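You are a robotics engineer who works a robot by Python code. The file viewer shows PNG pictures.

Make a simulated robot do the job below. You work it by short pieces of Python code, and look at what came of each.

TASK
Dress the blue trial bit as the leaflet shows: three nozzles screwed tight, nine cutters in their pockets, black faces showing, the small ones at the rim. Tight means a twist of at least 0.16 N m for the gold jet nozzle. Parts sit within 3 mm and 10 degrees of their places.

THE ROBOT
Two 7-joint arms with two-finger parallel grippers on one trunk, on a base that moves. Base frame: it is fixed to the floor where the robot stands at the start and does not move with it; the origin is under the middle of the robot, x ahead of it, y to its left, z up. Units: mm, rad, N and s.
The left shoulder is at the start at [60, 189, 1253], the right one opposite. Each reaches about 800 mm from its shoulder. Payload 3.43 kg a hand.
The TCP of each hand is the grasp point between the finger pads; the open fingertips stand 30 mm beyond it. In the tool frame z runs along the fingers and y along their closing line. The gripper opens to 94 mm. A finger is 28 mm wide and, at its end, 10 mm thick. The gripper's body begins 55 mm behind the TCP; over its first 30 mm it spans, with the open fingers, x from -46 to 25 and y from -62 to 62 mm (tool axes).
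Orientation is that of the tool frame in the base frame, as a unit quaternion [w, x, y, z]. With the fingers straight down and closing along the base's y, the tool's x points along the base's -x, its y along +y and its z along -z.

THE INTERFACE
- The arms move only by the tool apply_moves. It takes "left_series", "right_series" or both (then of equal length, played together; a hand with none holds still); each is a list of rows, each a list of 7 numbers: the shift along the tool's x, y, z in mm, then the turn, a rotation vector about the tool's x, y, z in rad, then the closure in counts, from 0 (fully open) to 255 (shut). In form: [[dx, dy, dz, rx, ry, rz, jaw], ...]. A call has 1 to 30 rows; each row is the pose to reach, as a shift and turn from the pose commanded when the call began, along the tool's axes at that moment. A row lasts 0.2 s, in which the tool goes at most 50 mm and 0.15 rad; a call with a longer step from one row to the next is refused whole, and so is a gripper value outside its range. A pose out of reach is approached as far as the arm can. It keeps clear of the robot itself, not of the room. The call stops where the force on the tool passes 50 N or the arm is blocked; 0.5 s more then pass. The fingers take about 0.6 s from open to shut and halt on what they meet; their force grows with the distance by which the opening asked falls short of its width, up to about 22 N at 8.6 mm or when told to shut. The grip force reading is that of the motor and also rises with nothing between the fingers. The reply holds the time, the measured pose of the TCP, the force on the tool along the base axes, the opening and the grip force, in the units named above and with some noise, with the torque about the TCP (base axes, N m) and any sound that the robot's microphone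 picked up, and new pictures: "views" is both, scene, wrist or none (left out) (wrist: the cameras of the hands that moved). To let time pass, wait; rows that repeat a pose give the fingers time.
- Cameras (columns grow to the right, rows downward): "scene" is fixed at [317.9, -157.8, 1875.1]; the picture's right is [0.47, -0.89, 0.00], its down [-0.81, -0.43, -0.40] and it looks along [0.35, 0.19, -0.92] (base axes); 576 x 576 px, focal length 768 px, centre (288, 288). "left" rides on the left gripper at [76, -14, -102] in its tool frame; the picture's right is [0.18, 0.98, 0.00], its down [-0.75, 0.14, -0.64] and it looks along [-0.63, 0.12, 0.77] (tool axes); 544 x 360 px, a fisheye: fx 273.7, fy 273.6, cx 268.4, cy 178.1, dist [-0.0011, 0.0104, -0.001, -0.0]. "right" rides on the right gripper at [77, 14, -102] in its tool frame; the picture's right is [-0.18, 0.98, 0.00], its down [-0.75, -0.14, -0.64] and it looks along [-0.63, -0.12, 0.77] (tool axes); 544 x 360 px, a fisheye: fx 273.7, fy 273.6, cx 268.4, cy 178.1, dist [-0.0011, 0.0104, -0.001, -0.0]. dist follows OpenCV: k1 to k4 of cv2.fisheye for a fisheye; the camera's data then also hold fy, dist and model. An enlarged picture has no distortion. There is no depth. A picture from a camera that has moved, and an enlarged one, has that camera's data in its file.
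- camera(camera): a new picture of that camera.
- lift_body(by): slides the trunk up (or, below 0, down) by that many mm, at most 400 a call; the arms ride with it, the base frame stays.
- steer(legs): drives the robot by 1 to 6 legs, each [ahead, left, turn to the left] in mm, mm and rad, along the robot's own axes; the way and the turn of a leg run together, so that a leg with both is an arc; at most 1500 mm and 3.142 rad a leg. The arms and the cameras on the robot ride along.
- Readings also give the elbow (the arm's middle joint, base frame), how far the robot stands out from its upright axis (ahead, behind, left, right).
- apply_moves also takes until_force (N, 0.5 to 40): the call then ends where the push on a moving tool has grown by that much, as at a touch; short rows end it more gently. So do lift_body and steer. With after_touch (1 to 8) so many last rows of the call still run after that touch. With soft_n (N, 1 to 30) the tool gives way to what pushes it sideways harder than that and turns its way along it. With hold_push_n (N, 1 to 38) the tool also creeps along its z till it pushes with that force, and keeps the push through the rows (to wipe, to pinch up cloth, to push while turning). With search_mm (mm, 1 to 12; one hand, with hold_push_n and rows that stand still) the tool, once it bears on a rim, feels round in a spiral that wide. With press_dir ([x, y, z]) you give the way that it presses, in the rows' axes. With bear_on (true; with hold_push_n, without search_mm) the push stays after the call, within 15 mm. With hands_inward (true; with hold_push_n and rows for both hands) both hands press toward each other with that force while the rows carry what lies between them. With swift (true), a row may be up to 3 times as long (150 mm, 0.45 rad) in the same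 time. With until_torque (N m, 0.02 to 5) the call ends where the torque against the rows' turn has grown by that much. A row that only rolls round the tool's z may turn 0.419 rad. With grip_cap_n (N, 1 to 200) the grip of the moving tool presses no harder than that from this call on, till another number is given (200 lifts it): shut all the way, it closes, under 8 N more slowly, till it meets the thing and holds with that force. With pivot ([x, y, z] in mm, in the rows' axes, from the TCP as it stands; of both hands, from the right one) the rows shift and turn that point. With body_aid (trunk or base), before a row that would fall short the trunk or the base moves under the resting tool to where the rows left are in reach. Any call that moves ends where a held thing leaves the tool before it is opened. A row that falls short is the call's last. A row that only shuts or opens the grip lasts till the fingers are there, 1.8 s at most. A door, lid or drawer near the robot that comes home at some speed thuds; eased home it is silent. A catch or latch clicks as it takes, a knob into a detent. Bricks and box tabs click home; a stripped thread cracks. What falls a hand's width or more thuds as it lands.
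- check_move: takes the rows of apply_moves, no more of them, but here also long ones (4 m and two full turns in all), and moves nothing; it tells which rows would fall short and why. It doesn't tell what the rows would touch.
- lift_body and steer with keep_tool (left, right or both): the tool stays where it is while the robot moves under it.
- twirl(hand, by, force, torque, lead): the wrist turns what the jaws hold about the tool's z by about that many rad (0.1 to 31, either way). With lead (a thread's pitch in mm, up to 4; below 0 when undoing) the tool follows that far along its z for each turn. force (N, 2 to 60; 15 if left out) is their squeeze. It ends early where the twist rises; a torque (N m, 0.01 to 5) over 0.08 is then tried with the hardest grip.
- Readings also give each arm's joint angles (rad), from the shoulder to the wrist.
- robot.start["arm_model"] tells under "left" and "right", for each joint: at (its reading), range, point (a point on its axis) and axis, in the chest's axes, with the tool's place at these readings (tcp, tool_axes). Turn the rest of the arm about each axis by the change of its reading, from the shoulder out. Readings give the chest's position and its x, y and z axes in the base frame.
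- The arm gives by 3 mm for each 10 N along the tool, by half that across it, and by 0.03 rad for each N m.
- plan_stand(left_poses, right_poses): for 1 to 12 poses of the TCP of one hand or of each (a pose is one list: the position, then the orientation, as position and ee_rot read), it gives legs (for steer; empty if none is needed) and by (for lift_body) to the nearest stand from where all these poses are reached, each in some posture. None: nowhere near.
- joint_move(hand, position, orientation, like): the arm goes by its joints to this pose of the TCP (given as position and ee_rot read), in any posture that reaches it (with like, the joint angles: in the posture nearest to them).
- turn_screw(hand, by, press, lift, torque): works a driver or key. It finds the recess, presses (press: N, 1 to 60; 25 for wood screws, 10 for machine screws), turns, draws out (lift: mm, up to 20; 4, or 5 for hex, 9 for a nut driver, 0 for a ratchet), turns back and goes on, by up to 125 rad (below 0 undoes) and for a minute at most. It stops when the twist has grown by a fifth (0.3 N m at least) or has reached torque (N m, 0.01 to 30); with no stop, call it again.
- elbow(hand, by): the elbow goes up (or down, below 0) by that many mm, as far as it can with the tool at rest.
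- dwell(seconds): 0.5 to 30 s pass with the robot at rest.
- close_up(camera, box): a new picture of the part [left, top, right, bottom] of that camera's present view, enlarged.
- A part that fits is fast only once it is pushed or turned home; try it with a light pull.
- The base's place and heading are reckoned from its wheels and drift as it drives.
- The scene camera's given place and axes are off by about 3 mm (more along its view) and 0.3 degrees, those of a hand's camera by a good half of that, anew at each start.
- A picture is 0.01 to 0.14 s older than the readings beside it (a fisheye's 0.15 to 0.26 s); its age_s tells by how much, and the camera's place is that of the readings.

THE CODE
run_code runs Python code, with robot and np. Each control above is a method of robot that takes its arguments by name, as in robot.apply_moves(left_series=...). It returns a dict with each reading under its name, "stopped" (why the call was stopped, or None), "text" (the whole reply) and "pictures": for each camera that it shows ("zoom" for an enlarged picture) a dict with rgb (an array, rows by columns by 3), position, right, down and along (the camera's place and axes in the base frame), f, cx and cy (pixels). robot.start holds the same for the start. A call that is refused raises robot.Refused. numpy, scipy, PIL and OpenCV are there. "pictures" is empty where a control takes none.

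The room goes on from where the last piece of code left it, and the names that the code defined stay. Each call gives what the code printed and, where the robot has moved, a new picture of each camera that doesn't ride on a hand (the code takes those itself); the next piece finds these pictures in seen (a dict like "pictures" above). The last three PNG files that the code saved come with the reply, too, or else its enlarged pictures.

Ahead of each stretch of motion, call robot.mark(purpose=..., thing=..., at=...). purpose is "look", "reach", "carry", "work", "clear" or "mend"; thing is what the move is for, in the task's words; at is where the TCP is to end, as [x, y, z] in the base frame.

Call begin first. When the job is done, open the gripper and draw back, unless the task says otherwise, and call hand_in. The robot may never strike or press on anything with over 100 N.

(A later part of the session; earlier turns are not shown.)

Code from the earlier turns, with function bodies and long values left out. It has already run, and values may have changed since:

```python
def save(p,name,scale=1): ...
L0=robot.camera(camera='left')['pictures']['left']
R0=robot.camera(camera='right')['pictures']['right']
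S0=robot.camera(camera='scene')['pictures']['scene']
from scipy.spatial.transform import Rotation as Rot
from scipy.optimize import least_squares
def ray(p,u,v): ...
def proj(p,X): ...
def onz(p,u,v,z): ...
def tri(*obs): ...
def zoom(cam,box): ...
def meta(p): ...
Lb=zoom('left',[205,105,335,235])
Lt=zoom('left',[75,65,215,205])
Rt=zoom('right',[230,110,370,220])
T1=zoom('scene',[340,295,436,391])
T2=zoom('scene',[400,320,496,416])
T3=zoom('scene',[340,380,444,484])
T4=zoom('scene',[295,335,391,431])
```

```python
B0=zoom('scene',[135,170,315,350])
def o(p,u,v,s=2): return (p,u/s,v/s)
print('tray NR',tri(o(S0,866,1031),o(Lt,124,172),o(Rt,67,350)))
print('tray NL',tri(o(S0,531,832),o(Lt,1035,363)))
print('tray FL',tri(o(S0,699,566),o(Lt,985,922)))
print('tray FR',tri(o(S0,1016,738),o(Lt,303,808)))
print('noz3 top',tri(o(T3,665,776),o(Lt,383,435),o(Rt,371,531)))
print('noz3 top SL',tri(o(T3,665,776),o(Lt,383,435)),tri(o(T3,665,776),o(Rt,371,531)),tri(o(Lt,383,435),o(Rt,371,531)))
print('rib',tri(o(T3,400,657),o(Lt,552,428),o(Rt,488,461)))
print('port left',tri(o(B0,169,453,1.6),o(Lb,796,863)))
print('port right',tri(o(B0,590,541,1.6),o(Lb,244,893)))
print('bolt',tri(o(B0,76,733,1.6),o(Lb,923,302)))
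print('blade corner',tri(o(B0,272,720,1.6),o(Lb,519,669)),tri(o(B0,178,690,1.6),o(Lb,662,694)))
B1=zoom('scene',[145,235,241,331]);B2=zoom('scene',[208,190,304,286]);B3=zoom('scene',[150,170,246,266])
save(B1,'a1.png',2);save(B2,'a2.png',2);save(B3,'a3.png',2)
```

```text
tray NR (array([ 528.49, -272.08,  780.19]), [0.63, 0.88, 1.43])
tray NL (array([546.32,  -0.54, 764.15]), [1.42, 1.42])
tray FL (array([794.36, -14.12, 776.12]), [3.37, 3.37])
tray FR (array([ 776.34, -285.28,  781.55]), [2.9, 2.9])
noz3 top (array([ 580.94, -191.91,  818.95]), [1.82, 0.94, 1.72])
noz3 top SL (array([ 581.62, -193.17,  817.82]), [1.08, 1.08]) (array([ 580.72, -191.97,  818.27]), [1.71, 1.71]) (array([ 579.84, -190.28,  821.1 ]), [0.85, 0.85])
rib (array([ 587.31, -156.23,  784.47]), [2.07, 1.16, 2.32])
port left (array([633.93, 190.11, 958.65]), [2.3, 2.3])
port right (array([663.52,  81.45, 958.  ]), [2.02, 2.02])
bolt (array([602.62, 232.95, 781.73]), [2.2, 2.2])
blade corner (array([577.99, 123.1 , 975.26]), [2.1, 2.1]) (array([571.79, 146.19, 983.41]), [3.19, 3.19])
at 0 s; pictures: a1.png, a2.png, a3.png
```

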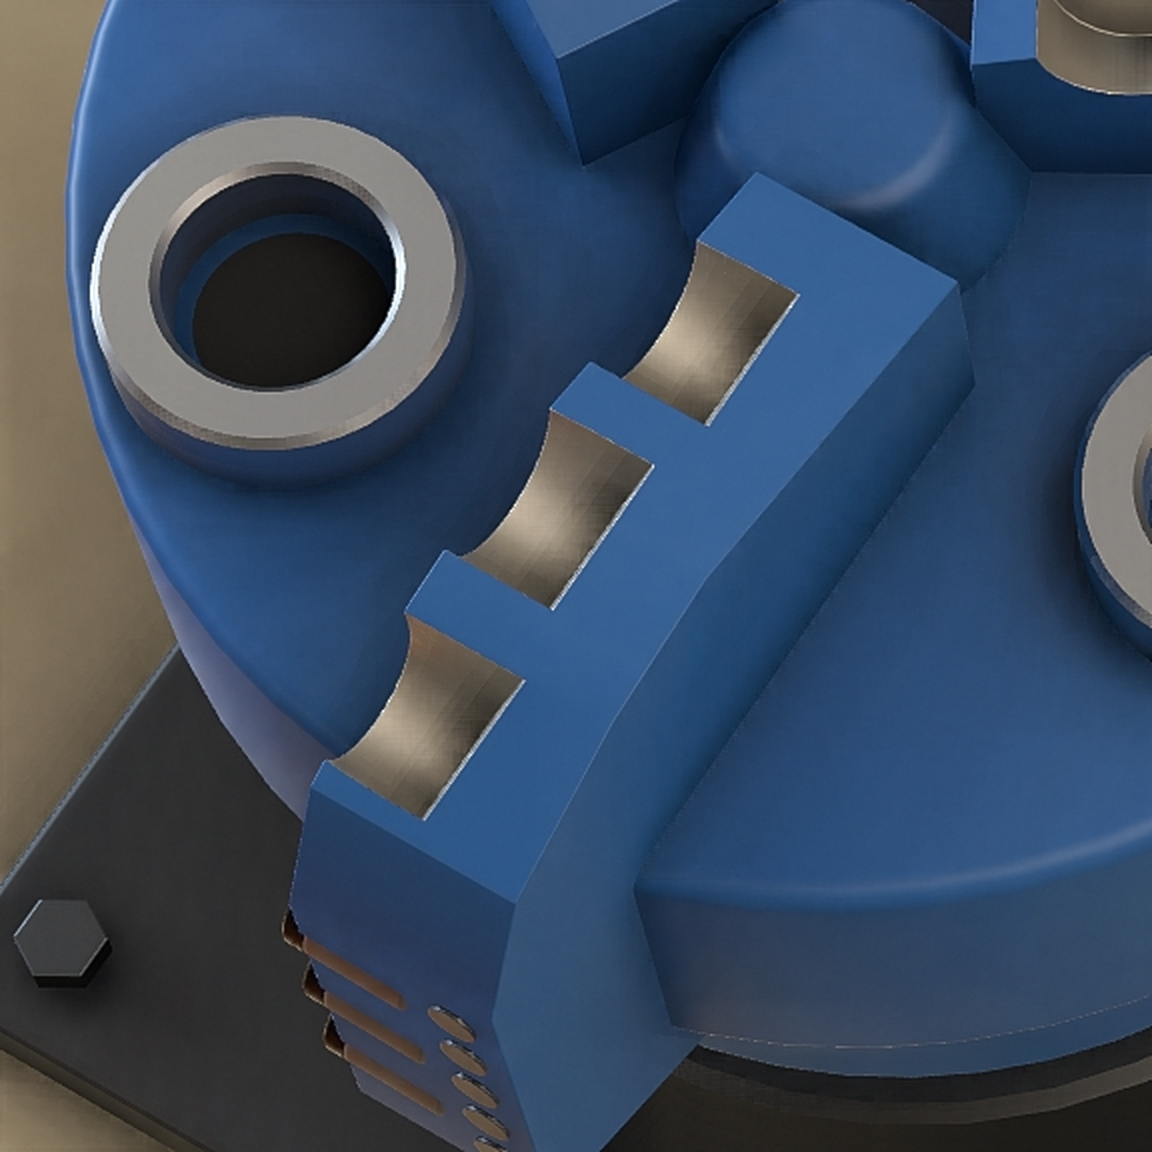

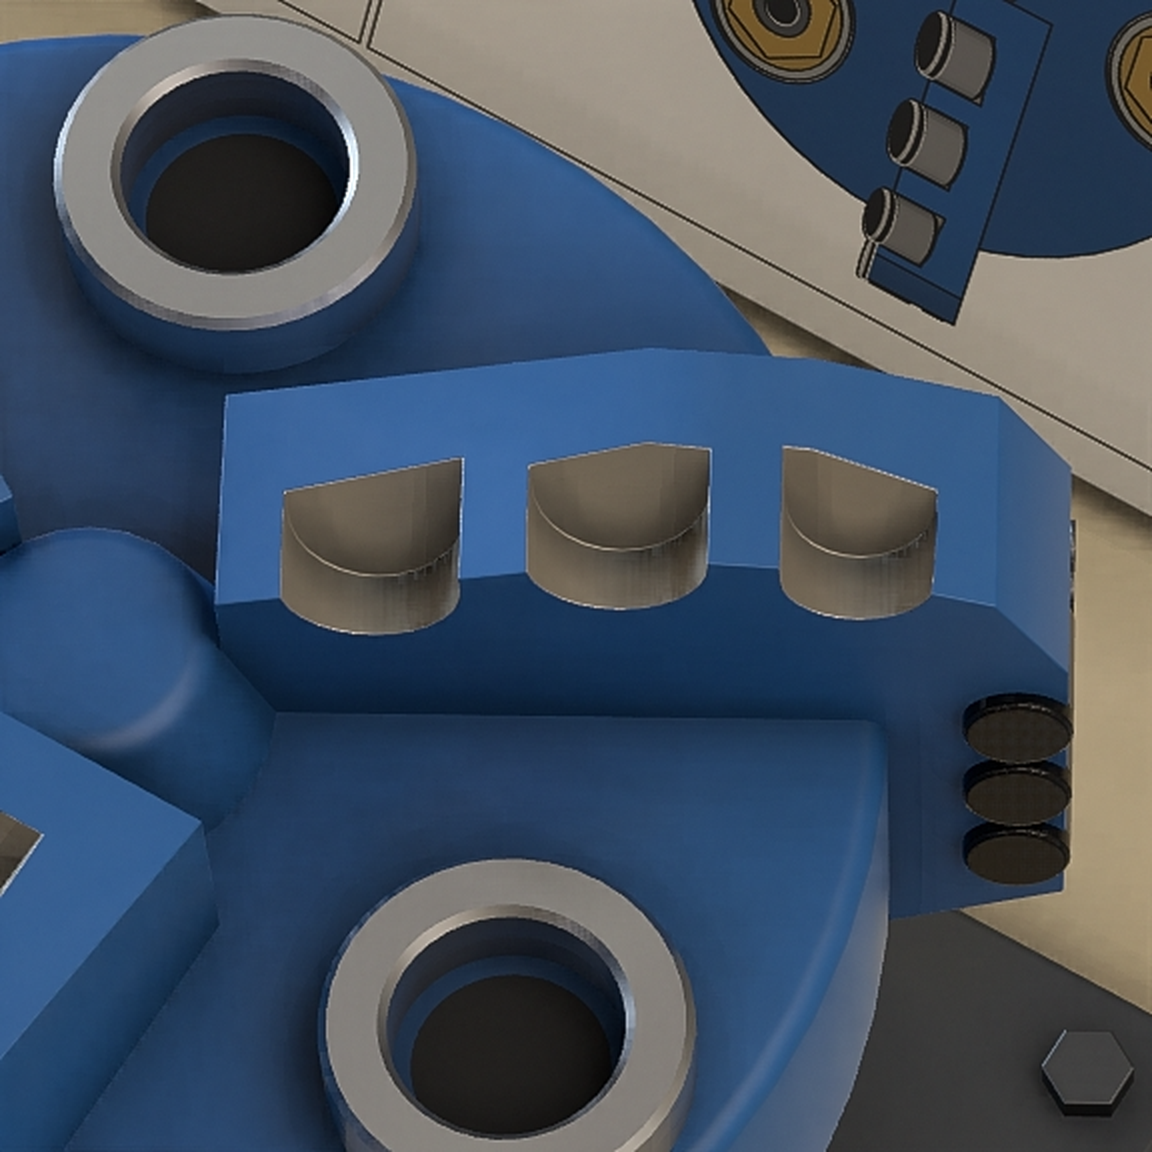

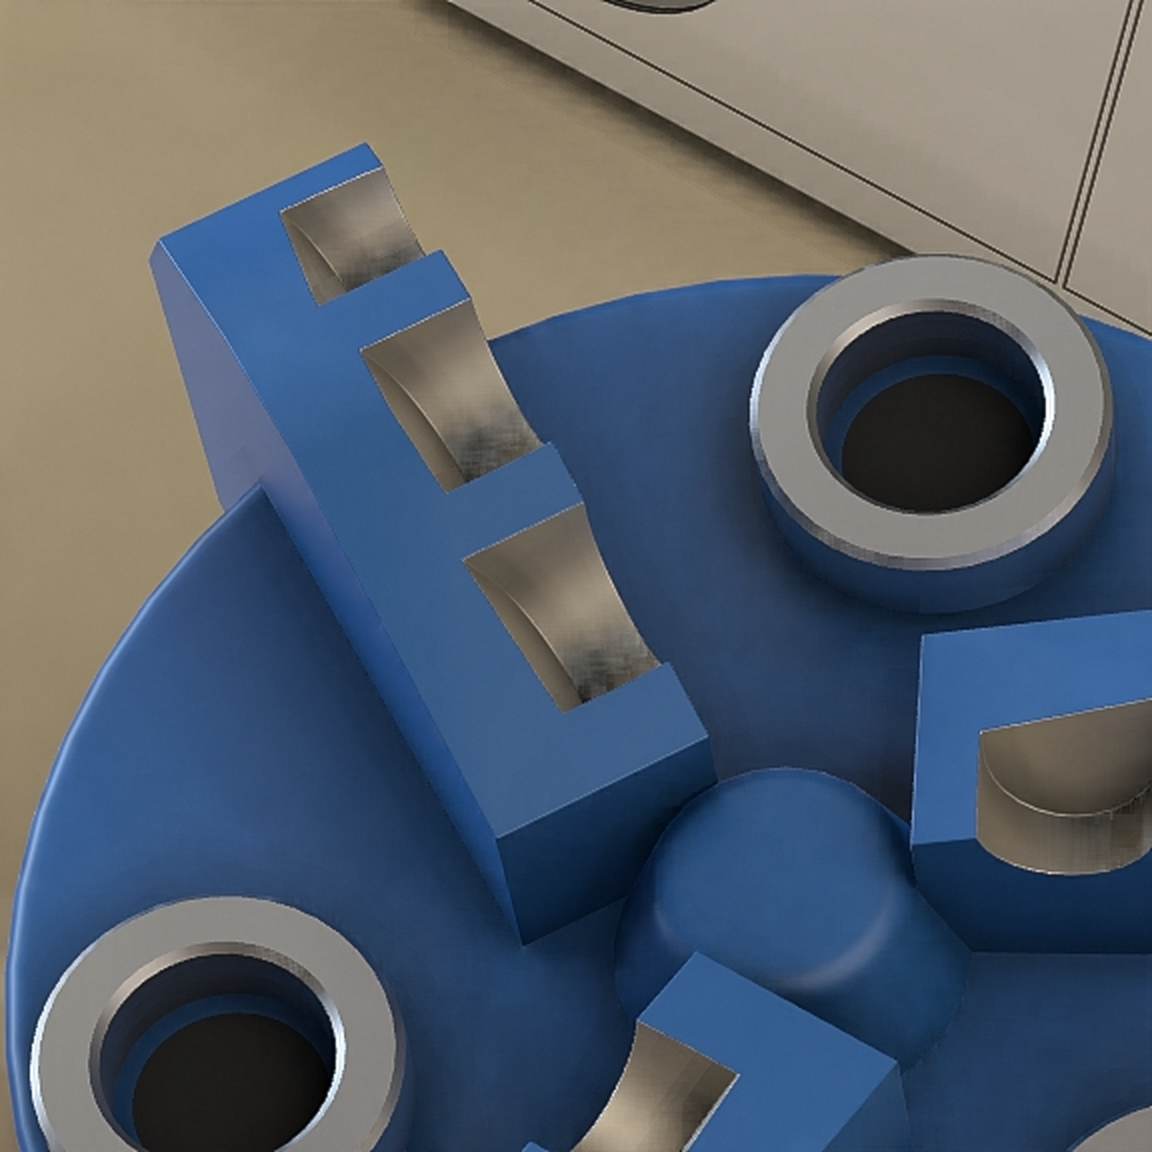

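```python
# blade-local: r outward, t toward the cutting face (front), z up
obsA={'itf':(756,172),'itb':(958,283),'ibb':(975,383),'otb':(514,904),'otf':(313,783),'r1b':(707,578),'r2b':(614,722),'osb':(493,1022),'osf':(290,905)}
obsB={'itf':(216,604),'itb':(226,395),'otb':(998,396),'otf':(997,606),'r1b':(652,348),'r2b':(812,359),'osb':(1071,467),'osf':(1068,672)}
obsC={'itf':(709,735),'itb':(497,838),'ibb':(524,945),'otb':(160,241),'otf':(367,143),'osb':(150,261)}
obsLA={'otb':(519,669),'otf':(662,694)}
pk={ # fi,bi,bo,fo
 'A':[[(698,242),(798,294),(707,426),(590,362)],[(551,409),(654,465),(552,609),(444,550)],[(406,613),(524,681),(424,820),(325,760)]],
 'B':[[(281,597),(285,492),(463,458),(459,579)],[(527,572),(529,465),(711,449),(707,565)],[(780,569),(783,447),(937,491),(934,596)]],
 'C':[[(668,662),(563,713),(463,560),(583,503)],[(552,443),(447,493),(361,350),(470,298)],[(442,250),(318,305),(280,211),(383,167)]]}
BP={'A':B1,'B':B2,'C':B3}; KI={'A':0,'B':1,'C':2}
def bl2w(bit,k,p):
    a=bit[3]+k*2*np.pi/3
    er=np.array([np.cos(a),np.sin(a),0]); et=np.array([np.sin(a),-np.cos(a),0])
    p=np.asarray(p,float)
    return np.array([bit[0],bit[1],bit[2]])+p[...,0:1]*er+p[...,1:2]*et+p[...,2:3]*np.array([0,0,1.])
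def shape(s):
    tf,tb,ri,zi,ro,zo,r1,z1,r2,z2,rs,zs,zb=s
    return {'itf':(ri,tf,zi),'itb':(ri,tb,zi),'ibb':(ri,tb,zb),'otb':(ro,tb,zo),'otf':(ro,tf,zo),'r1b':(r1,tb,z1),'r2b':(r2,tb,z2),'osb':(rs,tb,zs),'osf':(rs,tf,zs)}
def corr(p,c):
    q=dict(p); R=Rot.from_rotvec(c[3:6]).as_matrix()
    q['position']=np.array(p['position'])+c[:3]
    for k in('right','down','along'): q[k]=R@np.array(p[k])
    return q
def res(x):
    bit=x[:4]; sh=shape(x[4:17]); port=np.array([x[17],x[18],0]); cs=x[19:25]; cl=x[25:31]
    r=[]
    for nm,ob in (('A',obsA),('B',obsB),('C',obsC)):
        for k,uv in ob.items(): r+=list(proj(corr(BP[nm],cs),bl2w(bit,KI[nm],sh[k]))*2-uv)
    for k,uv in obsLA.items(): r+=list(proj(corr(Lb,cl),bl2w(bit,0,sh[k]))*2-uv)
    r+=list(proj(corr(B1,cs),bl2w(bit,0,port))*2-(278,277))
    r+=list(proj(corr(B2,cs),bl2w(bit,1,port))*2-(506,1021))
    r+=list(proj(corr(B2,cs),bl2w(bit,2,port))*2-(236,166))
    r+=list(proj(corr(Lb,cl),bl2w(bit,0,port))*2-(796,863))
    r+=list(proj(corr(Lb,cl),bl2w(bit,1,port))*2-(244,893))
    r=list(np.array(r)/1.5)
    r+=list(cs[:3]/3)+list(cs[3:]/0.005)+list(cl[:3]/1.7)+list(cl[3:]/0.003)
    return np.array(r)
x0=np.array([680,150,958,np.pi, 0,-22,18,15,100,15,60,25,80,25,110,0,-10, 35,55]+[0]*12,float)
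f=least_squares(res,x0,x_scale='jac')
print(f.cost,f.x[:4],np.degrees(f.x[3]),'\n',f.x[4:19],'\n',f.x[19:22],np.degrees(f.x[22:25]),f.x[25:28],np.degrees(f.x[28:31]))
print(f.fun)
fit0=f.x.copy()
```

```text
13.391080407047689 [678.1  145.01 963.05   3.09] 177.05043698657576 
 [ -0.1  -26.03  15.27  14.26 100.39  16.34  62.42  26.31  80.17  24.   108.54  -0.1  -11.7   47.87  43.14] 
 [0.6  0.42 0.17] [0.17 0.   0.17] [-0.19 -0.13 -0.05] [-0.01 -0.17 -0.07]
[ 0.44 -0.25 -0.48 -0.89  0.4   0.34  1.47 -1.24 -0.92  1.44 -0.78  0.66  0.6  -0.7  -0.46 -0.59  0.28 -0.03  0.14  0.27  0.86 -0.03  0.12 -0.51 -1.32 -0.51
 -0.98 -0.34  0.92  0.41 -0.06 -0.48  0.35  1.28 -0.22  0.47 -0.08  0.28  0.16 -0.44 -0.57 -0.52 -0.08  0.09  0.19 -0.26  0.53 -0.97  0.05 -0.6  -0.37  0.15
  0.52  0.93 -0.13  0.48 -0.95  0.95  0.29  0.83  0.2   0.14  0.06  0.58  0.01  0.58 -0.11 -0.08 -0.03 -0.06 -0.98 -0.39]
at 0 s; pictures: none, as the robot has not moved
```

```python
bit=fit0[:4]; cs=fit0[19:25]; sp=fit0[4:17]
def ztop(r): return np.interp(r,[sp[2],sp[6],sp[8],sp[4],sp[10]],[sp[3],sp[7],sp[9],sp[5],sp[11]])
def w2bl(bit,k,X):
    a=bit[3]+k*2*np.pi/3
    er=np.array([np.cos(a),np.sin(a),0]); et=np.array([np.sin(a),-np.cos(a),0]); D=np.asarray(X)-bit[:3]
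    return np.array([D@er,D@et,D[2]])
def ontop(nm,uv):
    p=corr(BP[nm],cs); z=20
    for _ in range(30):
        l=w2bl(bit,KI[nm],onz(p,uv[0]/2,uv[1]/2,bit[2]+z)); z=ztop(l[0])
    return l
def ont(nm,uv,t):
    p=corr(BP[nm],cs); o_,d=ray(p,uv[0]/2,uv[1]/2)
    a=w2bl(bit,KI[nm],o_); b=w2bl(bit,KI[nm],o_+d)-a
    return a+b*(t-a[1])/b[1]
for nm in 'ABC':
    for q in pk[nm]:
        P=[ontop(nm,uv) for uv in q]; print(nm,*P,'w',P[2][0]-P[1][0],'mid',(P[2][0]+P[1][0])/2)
print('front lips B',[ont('B',uv,0) for uv in [(370,634),(617,609),(857,619)]])
for t in (-10,-11,-12,-13): print(t,[ont('B',uv,t) for uv in [(372,575),(619,549),(859,557)]])
Lp=zoom('left',[255,178,301,224]); save(Lp,'a1.png',2)
Z=zoom('scene',[190,100,246,156]); save(Z,'a2.png',2)
Z=zoom('scene',[275,160,325,210]); save(Z,'a3.png',2)
```

```text
A [26.62 -0.33 17.16] [ 26.27 -12.99  17.07] [ 46.09 -14.93  22.13] [46.2  -0.06 22.16] w 19.811034703801187 mid 36.179967778438765
A [53.55 -0.23 24.04] [ 53.4  -13.25  24.  ] [ 73.1  -13.55  24.92] [73.27  0.03 24.9 ] w 19.70271570091895 mid 63.248046011696616
A [80.98 -0.16 23.69] [ 81.09 -15.17  23.65] [ 97.83 -12.83  17.31] [97.53 -0.07 17.43] w 16.73417625786047 mid 89.45914069129638
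B [22.5  -0.22 16.1 ] [ 22.36 -13.15  16.07] [ 42.09 -14.94  21.11] [42.2  -0.1  21.14] w 19.72550832637408 mid 32.22327994968584
B [49.67 -0.07 23.05] [ 49.44 -13.18  22.99] [ 69.32 -14.13  25.41] [69.25  0.04 25.42] w 19.875191480938668 mid 59.37994116131452
B [77.12 -0.11 24.4 ] [ 77.11 -15.03  24.4 ] [ 93.88 -12.8   18.81] [93.76  0.1  18.85] w 16.774094635299335 mid 85.49382308597154
C [24.45 -0.2  16.6 ] [ 24.42 -13.1   16.59] [ 44.13 -14.94  21.63] [44.09 -0.24 21.62] w 19.71183459309855 mid 34.27108049386625
C [51.48 -0.15 23.51] [ 51.48 -13.04  23.51] [ 71.43 -13.61  25.14] [71.5  -0.15 25.13] w 19.950954377794275 mid 61.452984658740654
C [79.13 -0.   24.13] [ 79.55 -15.12  24.08] [ 96.27 -12.69  17.9 ] [95.63 -0.12 18.15] w 16.721639753511326 mid 87.91103157206888
front lips B [array([31.72,  0.  ,  7.87]), array([59.12,  0.  , 14.63]), array([85.31,  0.  , 12.94])]
-10 [array([ 31.21, -10.  ,   2.58]), array([ 58.85, -10.  ,   9.55]), array([ 85.28, -10.  ,   8.33])]
-11 [array([ 31.05, -11.  ,   0.63]), array([ 58.75, -11.  ,   7.62]), array([ 85.23, -11.  ,   6.4 ])]
-12 [array([ 30.89, -12.  ,  -1.31]), array([ 58.65, -12.  ,   5.69]), array([ 85.19, -12.  ,   4.47])]
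-13 [array([ 30.73, -13.  ,  -3.26]), array([ 58.55, -13.  ,   3.76]), array([ 85.14, -13.  ,   2.54])]
at 0 s; pictures: a1.png, a2.png, a3.png
```

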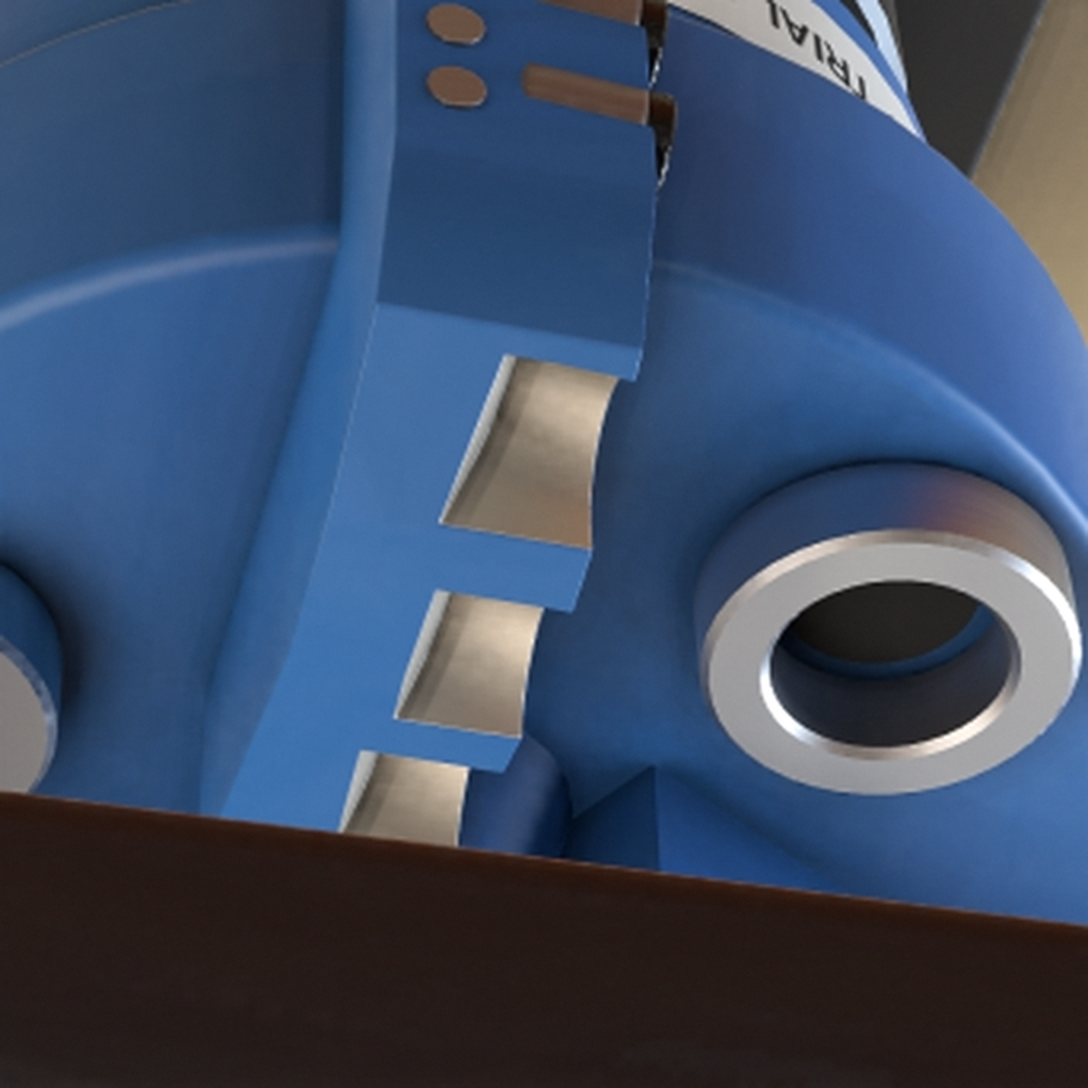

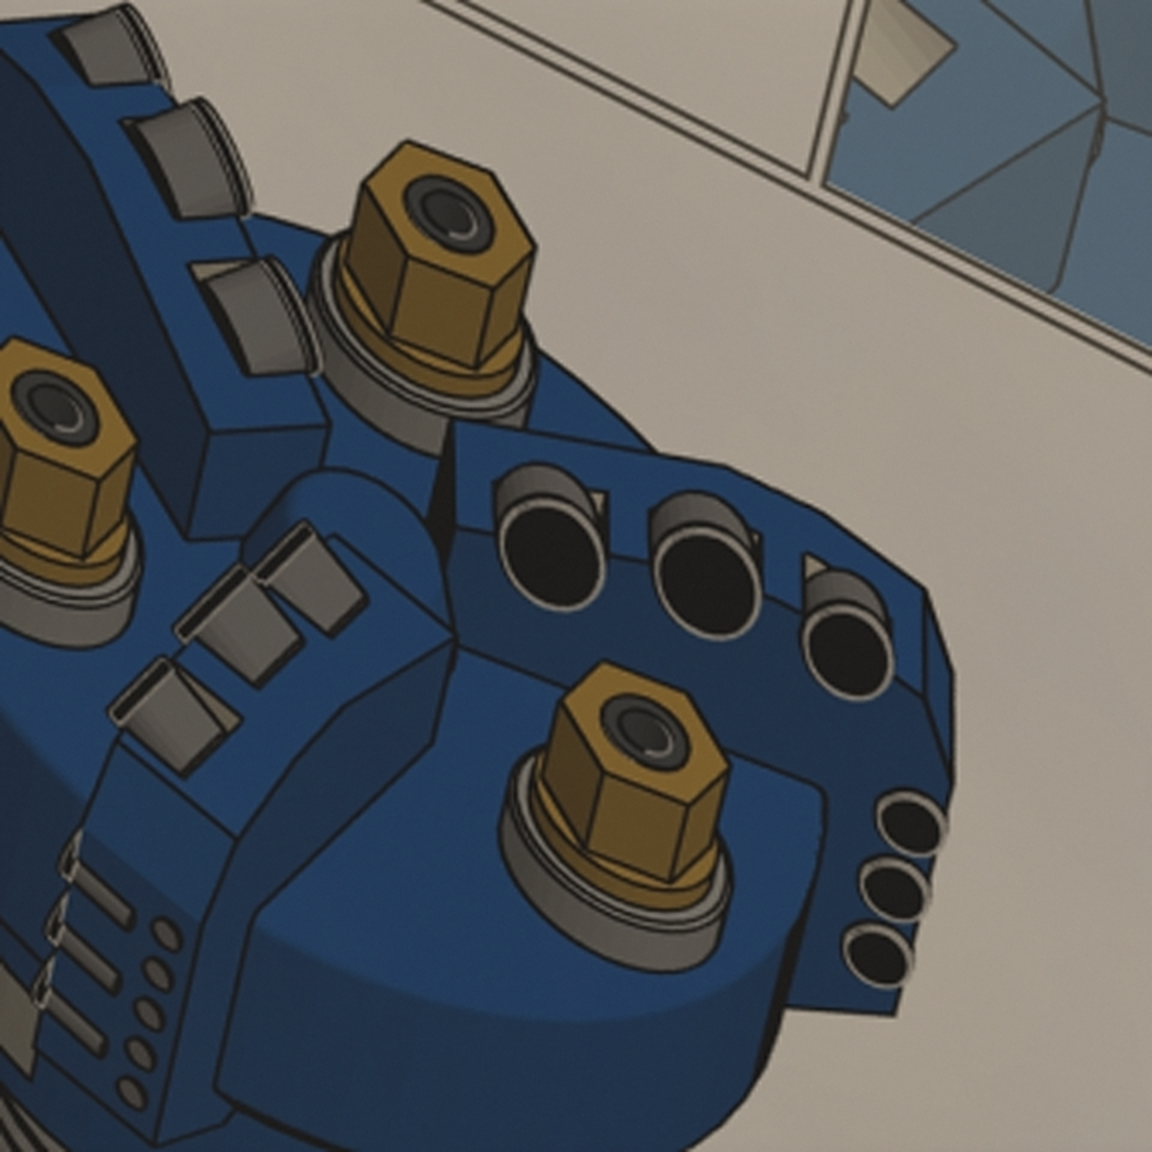

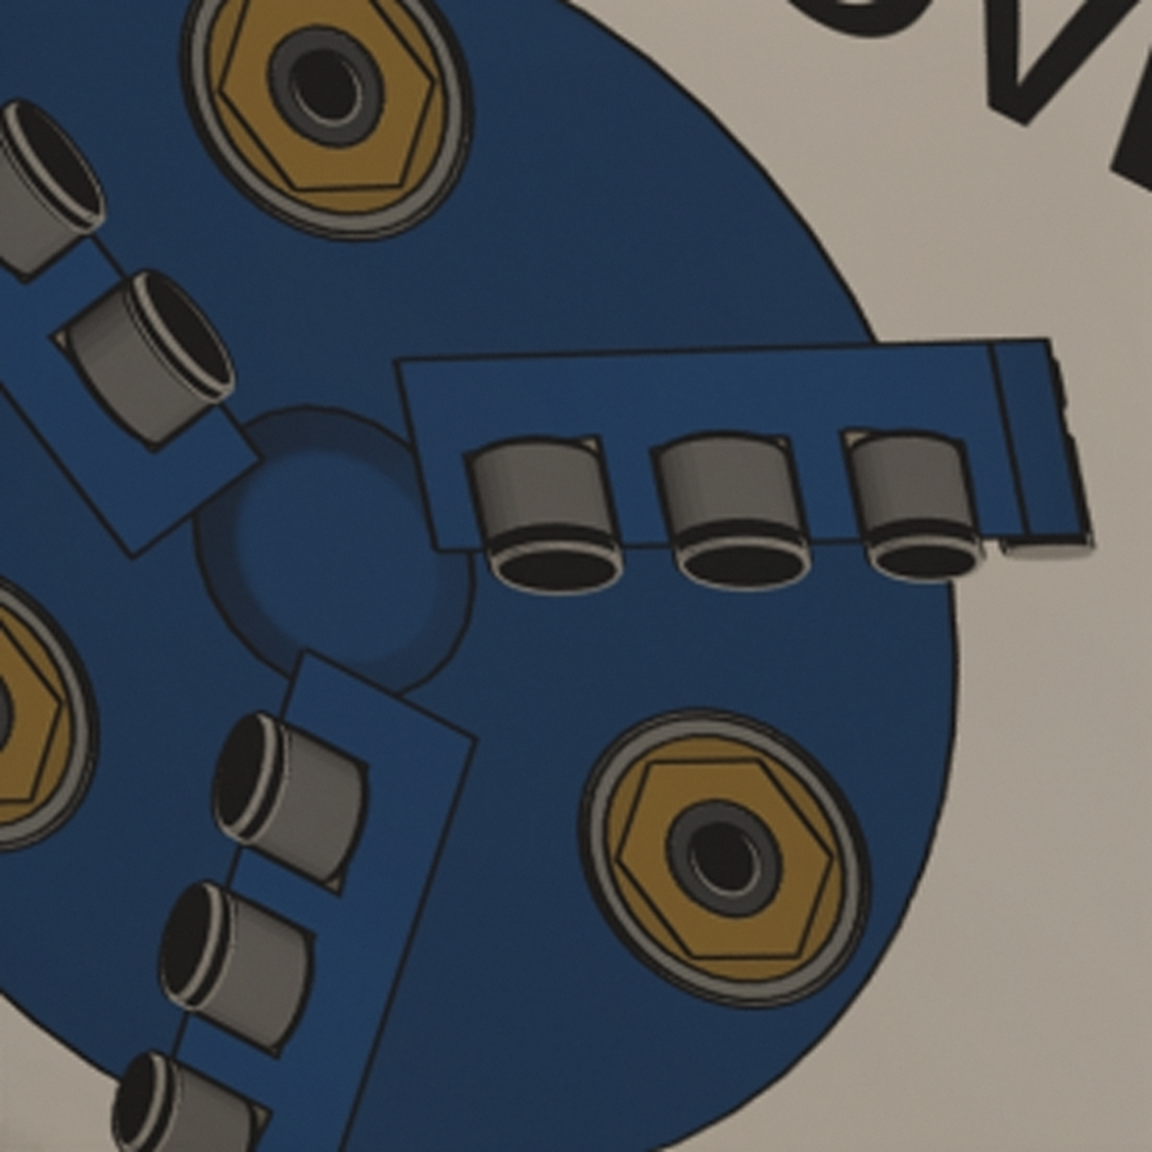

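```python
Sc=corr(S0,cs)
ZT=783
for nm,uv,z in [('edge',(330,815),775),('edge',(862,1138),775),('leaf bl',(222,255),777),('leaf br',(645,483),777),('foot',(757,312),777),('trayNL',(531,832),ZT),('trayNR',(866,1031),ZT),('trayFR',(1016,738),ZT),('trayFL',(699,566),ZT)]:
    print(nm,onz(Sc,uv[0]/2,uv[1]/2,z))
# leaflet top right corner: same y-plane as the bottom right corner
for z in (950,1000,1050,1100): print(z,onz(Sc,772/2,139/2,z))
print('leg',onz(Sc,735/2,1120/2,600))
cut0={1:(T1,[(203,573),(329,483)],[(140,472),(254,388)]),2:(T1,[(700,699),(706,547)],[(568,690),(576,541)]),3:(T2,[(308,434),(409,322)],[(212,350),(314,238)]),
 4:(T2,[(728,431),(780,550)],[(612,480),(667,598)]),5:(T2,[(336,805),(450,699)],[(428,899),(540,795)]),6:(T3,[(499,138),(522,-2)],[(620,160),(642,18)]),
 7:(T3,[(319,245),(438,282)],[(286,358),(405,397)]),8:(T3,[(250,592),(186,696)],[(147,525),(82,630)]),9:(T3,[(913,477),(1058,515)],[(886,600),(1033,636)])}
CUT={}
for k,(p,fr,bk) in cut0.items():
    q=corr(p,cs); z=ZT+(8 if k in(4,7,8) else 9.5)
    F=[onz(q,u/2,v/2,z) for u,v in fr]; Bk=[onz(q,u/2,v/2,z) for u,v in bk]
    c=(sum(F)+sum(Bk))/4; ax=(sum(F)-sum(Bk))/2
    CUT[k]=(c,np.arctan2(ax[1],ax[0]))
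    print(k,c,'yaw',np.degrees(CUT[k][1]).round(1),'L',np.linalg.norm(ax).round(1),'D',np.linalg.norm(F[0]-F[1]).round(1))
for k in range(3): print('port',bl2w(bit,k,[fit0[17],fit0[18],0]))
save(T4,'a1.png',2)
N1=zoom('left',[98,88,134,124]); save(N1,'a2.png',2)
F1=zoom('left',[325,115,445,245]); save(F1,'a3.png',2)
```

```text
edge [487.77 139.32 775.  ]
edge [ 465.61 -294.29  775.  ]
leaf bl [863.48 478.54 777.  ]
leaf br [837.4   58.16 777.  ]
foot [1025.5    47.72  777.  ]
trayNL [543.81   2.   783.  ]
trayNR [ 529.32 -267.9   783.  ]
trayFR [ 774.07 -281.87  783.  ]
trayFL [789.66 -12.86 783.  ]
950 [1057.87   70.7   950.  ]
1000 [1017.92   58.37 1000.  ]
1050 [ 977.96   46.05 1050.  ]
1100 [ 938.01   33.72 1100.  ]
leg [ 454.6  -222.71  600.  ]
1 [716.01 -64.49 792.5 ] yaw -120.1 L 15.3 D 20.0
2 [ 722.88 -117.03  792.5 ] yaw -65.6 L 16.2 D 20.0
3 [ 743.65 -161.01  792.5 ] yaw -107.0 L 15.6 D 19.9
4 [ 745.13 -212.38  791.  ] yaw -39.0 L 15.9 D 16.2
5 [ 696.48 -198.72  792.5 ] yaw 68.2 L 15.6 D 20.0
6 [ 665.24 -141.08  792.5 ] yaw 107.6 L 15.9 D 19.4
7 [ 623.48 -130.74  791.  ] yaw 9.8 L 15.9 D 16.1
8 [ 577.37 -124.86  791.  ] yaw -95.6 L 15.6 D 16.0
9 [ 631.67 -213.37  792.5 ] yaw 12.1 L 16.4 D 19.0
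port [632.51 190.56 963.05]
port [661.44  82.76 963.05]
port [740.34 161.71 963.05]
at 0 s; pictures: a1.png, a2.png, a3.png
```

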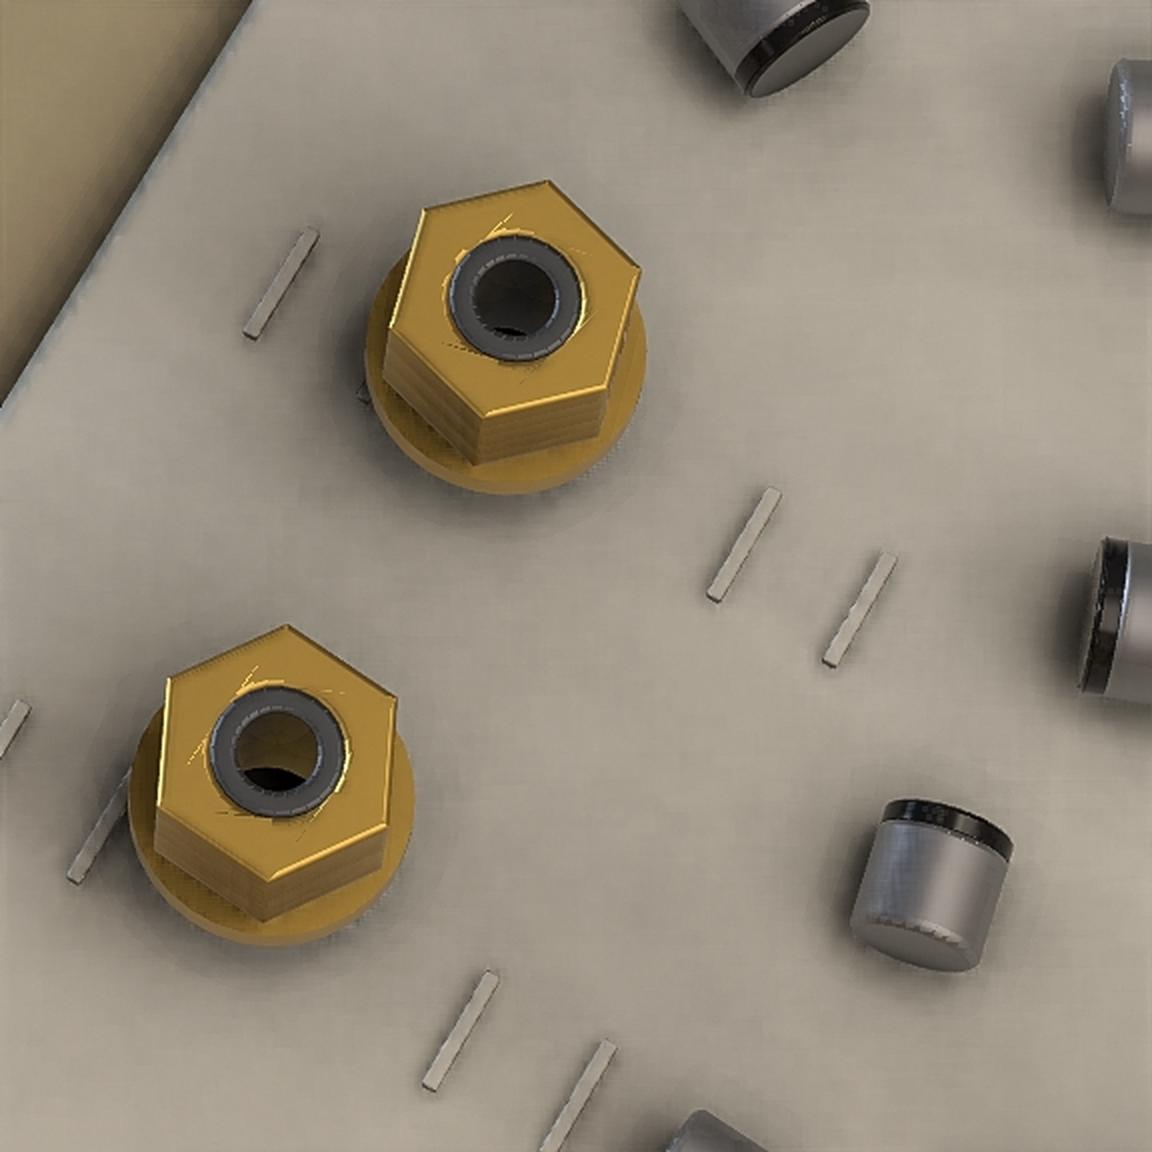

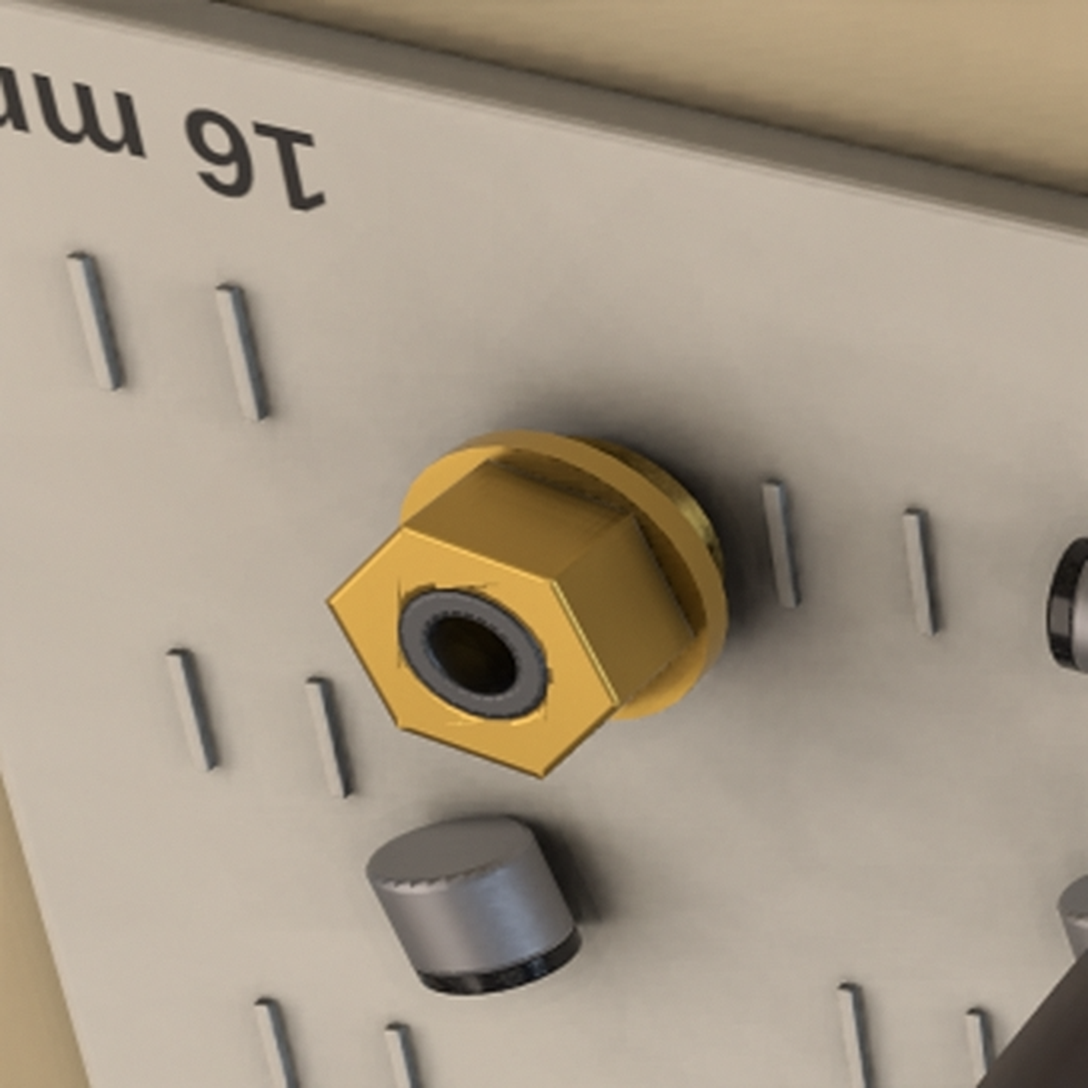

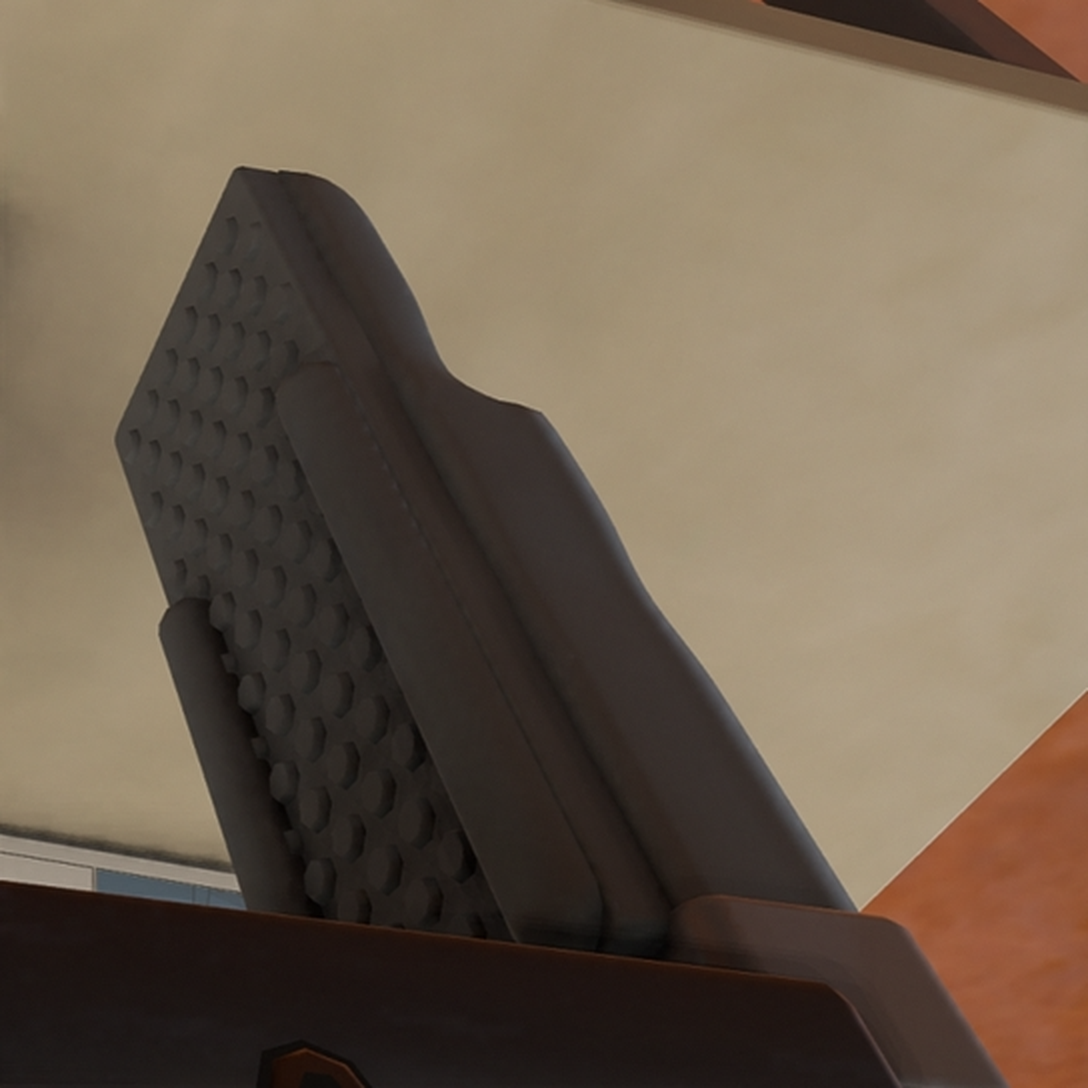

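```python
AM=robot.start['arm_model']['left']
def fk(q,m=AM):
    R=np.eye(3);t=np.zeros(3);pts=[]
    for i in range(7):
        a=np.array(m['axis'][i]);a/=np.linalg.norm(a);p=np.array(m['point'][i])
        pts.append(R@p+t)
        Ri=Rot.from_rotvec(a*(q[i]-m['at'][i])).as_matrix()
        t=t+R@(p-Ri@p); R=R@Ri
    return R@np.array(m['tcp'])+t, R@np.array(m['tool_axes']).T, pts
LO=np.array([r[0] for r in AM['range']]);HI=np.array([r[1] for r in AM['range']])
def ik(P,R,q0=None,marg=0.06):
    q0=np.array(AM['at']) if q0 is None else np.array(q0)
    def r(q):
        p,Q,_=fk(q); return np.r_[p-P,200*Rot.from_matrix(Q@R.T).as_rotvec(),0.05*(q-q0)]
    s=least_squares(r,np.clip(q0,LO+marg+1e-3,HI-marg-1e-3),bounds=(LO+marg,HI-marg))
    return s.x,np.linalg.norm(s.fun[:6])
R0m=np.diag([-1.,1,-1])
def Rz(a): return Rot.from_rotvec([0,0,a]).as_matrix()
def Rdown(psi): return Rz(psi)@R0m
def quat(R):
    x,y,z,w=Rot.from_matrix(R).as_quat(); return [w,x,y,z]
def q2R(q): return Rot.from_quat([q[1],q[2],q[3],q[0]]).as_matrix()
RAKE=np.radians(20)
PR={'A':[36.2,63.3,89.5],'B':[32.2,59.4,85.5],'C':[34.3,61.4,87.7]}
def bladeaxes(bit,k):
    a=bit[3]+k*2*np.pi/3
    return np.array([np.cos(a),np.sin(a),0]),np.array([np.sin(a),-np.cos(a),0])
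def placeR(bit,k,sgn,rake=RAKE,roll=0):
    er,et=bladeaxes(bit,k); ax=et*np.cos(rake)+np.array([0,0,np.sin(rake)]); u=-et*np.sin(rake)+np.array([0,0,np.cos(rake)])
    u=u*np.cos(roll)+er*np.sin(roll)
    y=sgn*ax; z=-u; return np.array([np.cross(y,z),y,z]).T
def wrap(a): return (a+np.pi)%(2*np.pi)-np.pi
def evalstand(bx,by,th,dz,verbose=False):
    C=np.array([bx,by,1252+dz]); Q=Rz(th); out=[]
    poses=[]
    for k in (1,3,4,5): poses.append(('c%d'%k,CUT[k][0]+[0,0,30],Rdown(th)))
    poses.append(('c4up',CUT[4][0]+[0,0,130],Rdown(th)))
    for k in range(3): poses.append(('p%d'%k,bl2w(bit,k,[fit0[17],fit0[18],70]),Rdown(th)))
    for nm in 'ABC':
        for j in (0,2):
            R=placeR(bit,KI[nm],1)
            if (Q.T@R[:,0])[0]>0: R=placeR(bit,KI[nm],-1)
            poses.append((nm+str(j),bl2w(bit,KI[nm],[PR[nm][j],-7,28])-R[:,2]*50,R))
    for n,P,R in poses:
        q,e=ik(Q.T@(P-C),Q.T@R); out.append(e)
        if verbose: print(n,q,round(e,1))
    return np.array(out)
for st in [(200,-200,0,0),(200,-200,0,-60),(200,-200,0,60),(200,-170,-0.4,0),(200,-170,-0.4,60),(200,-120,-0.6,0),(200,-120,-0.6,60)]:
    print(st,evalstand(*st).round(0))
```

```text
(200, -200, 0, 0) [ 0.  0.  0.  0.  0.  0.  0.  0.  0.  0. 43. 46.  0.  0.]
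(200, -200, 0, -60) [ 0.  0.  0.  0.  0.  0.  0.  6.  0.  0. 57. 60.  0.  0.]
(200, -200, 0, 60) [ 0.  0.  4.  0.  0.  0.  0.  0.  0.  0. 32. 36.  0.  0.]
(200, -170, -0.4, 0) [ 0.  0.  0.  0.  0.  0.  0.  0.  0.  0. 19. 22.  0.  0.]
(200, -170, -0.4, 60) [ 0.  0.  0.  0.  0.  0.  0.  0.  0.  0.  7. 10.  0.  0.]
(200, -120, -0.6, 0) [ 0.  0.  0.  0.  0.  0.  0.  0.  0.  0.  7. 10.  0.  0.]
(200, -120, -0.6, 60) [0. 0. 0. 0. 0. 0. 0. 0. 0. 0. 0. 0. 0. 0.]
at 0 s; pictures: none, as the robot has not moved
```

```python
print('feet',tri(o(R0,478,100),o(L0,340,32)),tri(o(R0,515,95),o(L0,378,36)),tri(o(R0,868,82),o(L0,748,127)))
HEX={1:(T4,[(548,180),(641,268),(607,388),(484,417),(389,329),(424,208)]),2:(T4,[(287,624),(398,697),(388,826),(270,880),(160,807),(168,679)]),3:(T3,[(684,653),(783,737),(762,862),(645,899),(546,815),(565,691)])}
NOZ={}
for k,(p,pts) in HEX.items():
    P=np.array([onz(corr(p,cs),u/2,v/2,822) for u,v in pts]); c=P.mean(0); D=P-c
    a=np.angle(np.sum(np.exp(6j*np.arctan2(D[:,1],D[:,0]))))/6
    NOZ[k]=(c,a); print(k,c,'corner dir',np.degrees(a).round(1),'AF',np.linalg.norm(D,axis=1).mean()*np.sqrt(3))
def evalstand(bx,by,th,dz,verbose=False,marg=0.1):
    C=np.array([bx,by,1252+dz]); Q=Rz(th); out=[]
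    poses=[]
    for k in (1,3,4,8): poses.append(('c%d'%k,CUT[k][0]+[0,0,30],Rdown(th)))
    poses.append(('n2',NOZ[2][0]+[0,0,15],Rdown(th)))
    poses.append(('n2up',NOZ[2][0]+[0,0,260],Rdown(th)))
    for k in range(3): poses.append(('p%d'%k,bl2w(bit,k,[fit0[17],fit0[18],90]),Rdown(th)))
    for nm in 'ABC':
        for j in (0,2):
            R=placeR(bit,KI[nm],1)
            if (Q.T@R[:,0])[0]>0: R=placeR(bit,KI[nm],-1)
            poses.append((nm+str(j),bl2w(bit,KI[nm],[PR[nm][j],-7,28])-R[:,2]*60,R))
    for n,P,R in poses:
        q,e=ik(Q.T@(P-C),Q.T@R,marg=marg); out.append(e)
        if verbose: print(n,q,round(e,1))
    return np.array(out)
for st in [(250,-170,0,80),(250,-110,-0.35,60),(250,-110,-0.35,100),(220,-100,-0.6,60),(220,-100,-0.6,100),(240,-90,-0.5,80),(200,-60,-0.8,80)]:
    print(st,evalstand(*st).round(0))
```

```text
feet (array([ 507.36, -344.16,  -20.67]), [3.25, 3.25]) (array([ 515.46, -256.42,  -38.99]), [1.55, 1.55]) (array([559.62, 655.69, -17.13]), [1.02, 1.02])
1 [656.55 -56.49 822.  ] corner dir 11.8 AF 26.940958060618236
2 [593.54 -56.75 822.  ] corner dir 23.2 AF 26.888726005143468
3 [ 580.24 -189.19  822.  ] corner dir 15.6 AF 27.073500232931828
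(250, -170, 0, 80) [ 0.  0.  0.  0.  0.  0.  0.  0.  0.  0.  0. 13. 17.  0.  0.]
(250, -110, -0.35, 60) [0. 0. 0. 0. 0. 0. 0. 0. 0. 0. 0. 0. 0. 0. 0.]
(250, -110, -0.35, 100) [0. 0. 0. 0. 0. 0. 0. 0. 0. 0. 0. 0. 0. 0. 0.]
(220, -100, -0.6, 60) [0. 0. 0. 0. 0. 0. 0. 0. 0. 0. 0. 0. 0. 0. 0.]
(220, -100, -0.6, 100) [0. 0. 0. 0. 0. 0. 0. 0. 0. 0. 0. 0. 0. 0. 0.]
(240, -90, -0.5, 80) [0. 0. 0. 0. 0. 0. 0. 0. 0. 0. 0. 0. 0. 0. 0.]
(200, -60, -0.8, 80) [0. 0. 0. 0. 0. 0. 0. 0. 0. 0. 0. 0. 0. 0. 0.]
at 0 s; pictures: none, as the robot has not moved
```

```python
T5=zoom('scene',[355,350,451,446])
T6=zoom('scene',[255,370,351,466]); T7=zoom('scene',[385,430,481,526])
robot.mark(purpose='reach',thing='gold jet nozzle',at=[605,-251,1224])
r=robot.lift_body(by=60)
r=robot.steer(legs=[[243,-31,-0.6]])
print(r['text'])
L1=robot.camera(camera='left')['pictures']['left']; save(L1,'a1.png',2)
```

```text
time_s: 3.8
left_position: [610.5, -242.2, 1225.7]
left_ee_rot: [-0.002, 0.286, 0.958, 0.001]
left_wrist_force: [0.6, 0.1, 0.0]
left_wrist_torque: [0.01, 0.01, 0.01]
left_width: 93.9
left_gripper_force: 0.1
left_joint angles: [-0.272, 0.22, 0.251, 1.869, 0.0, 0.803, 0.272]
left_elbow: [464.9, -77.1, 1595.2]
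right_position: [391.3, -405.3, 1246.1]
right_ee_rot: [-0.001, 0.286, 0.958, 0.001]
right_wrist_force: [0.4, -0.2, 0.3]
right_wrist_torque: [0.03, -0.01, 0.0]
right_width: 94.1
right_gripper_force: 0.1
right_joint angles: [-0.105, -0.086, 0.199, 2.267, 0.0, 0.761, 0.105]
right_elbow: [201.0, -308.1, 1623.6]
trunk travel left (down, up): [-885.0, 105.0]
robot x, y, heading: [218.6, -100.3, -0.578]
stands out: [455.0, 258.0, 269.0, 267.0]
chest position: [222.3, -100.3, 1312.6]
chest axes: [[0.8366, -0.5479, -0.0019], [0.5479, 0.8366, 0.0005], [0.0013, -0.0015, 1.0]]
at 4 s; pictures: scene, a1.png
```

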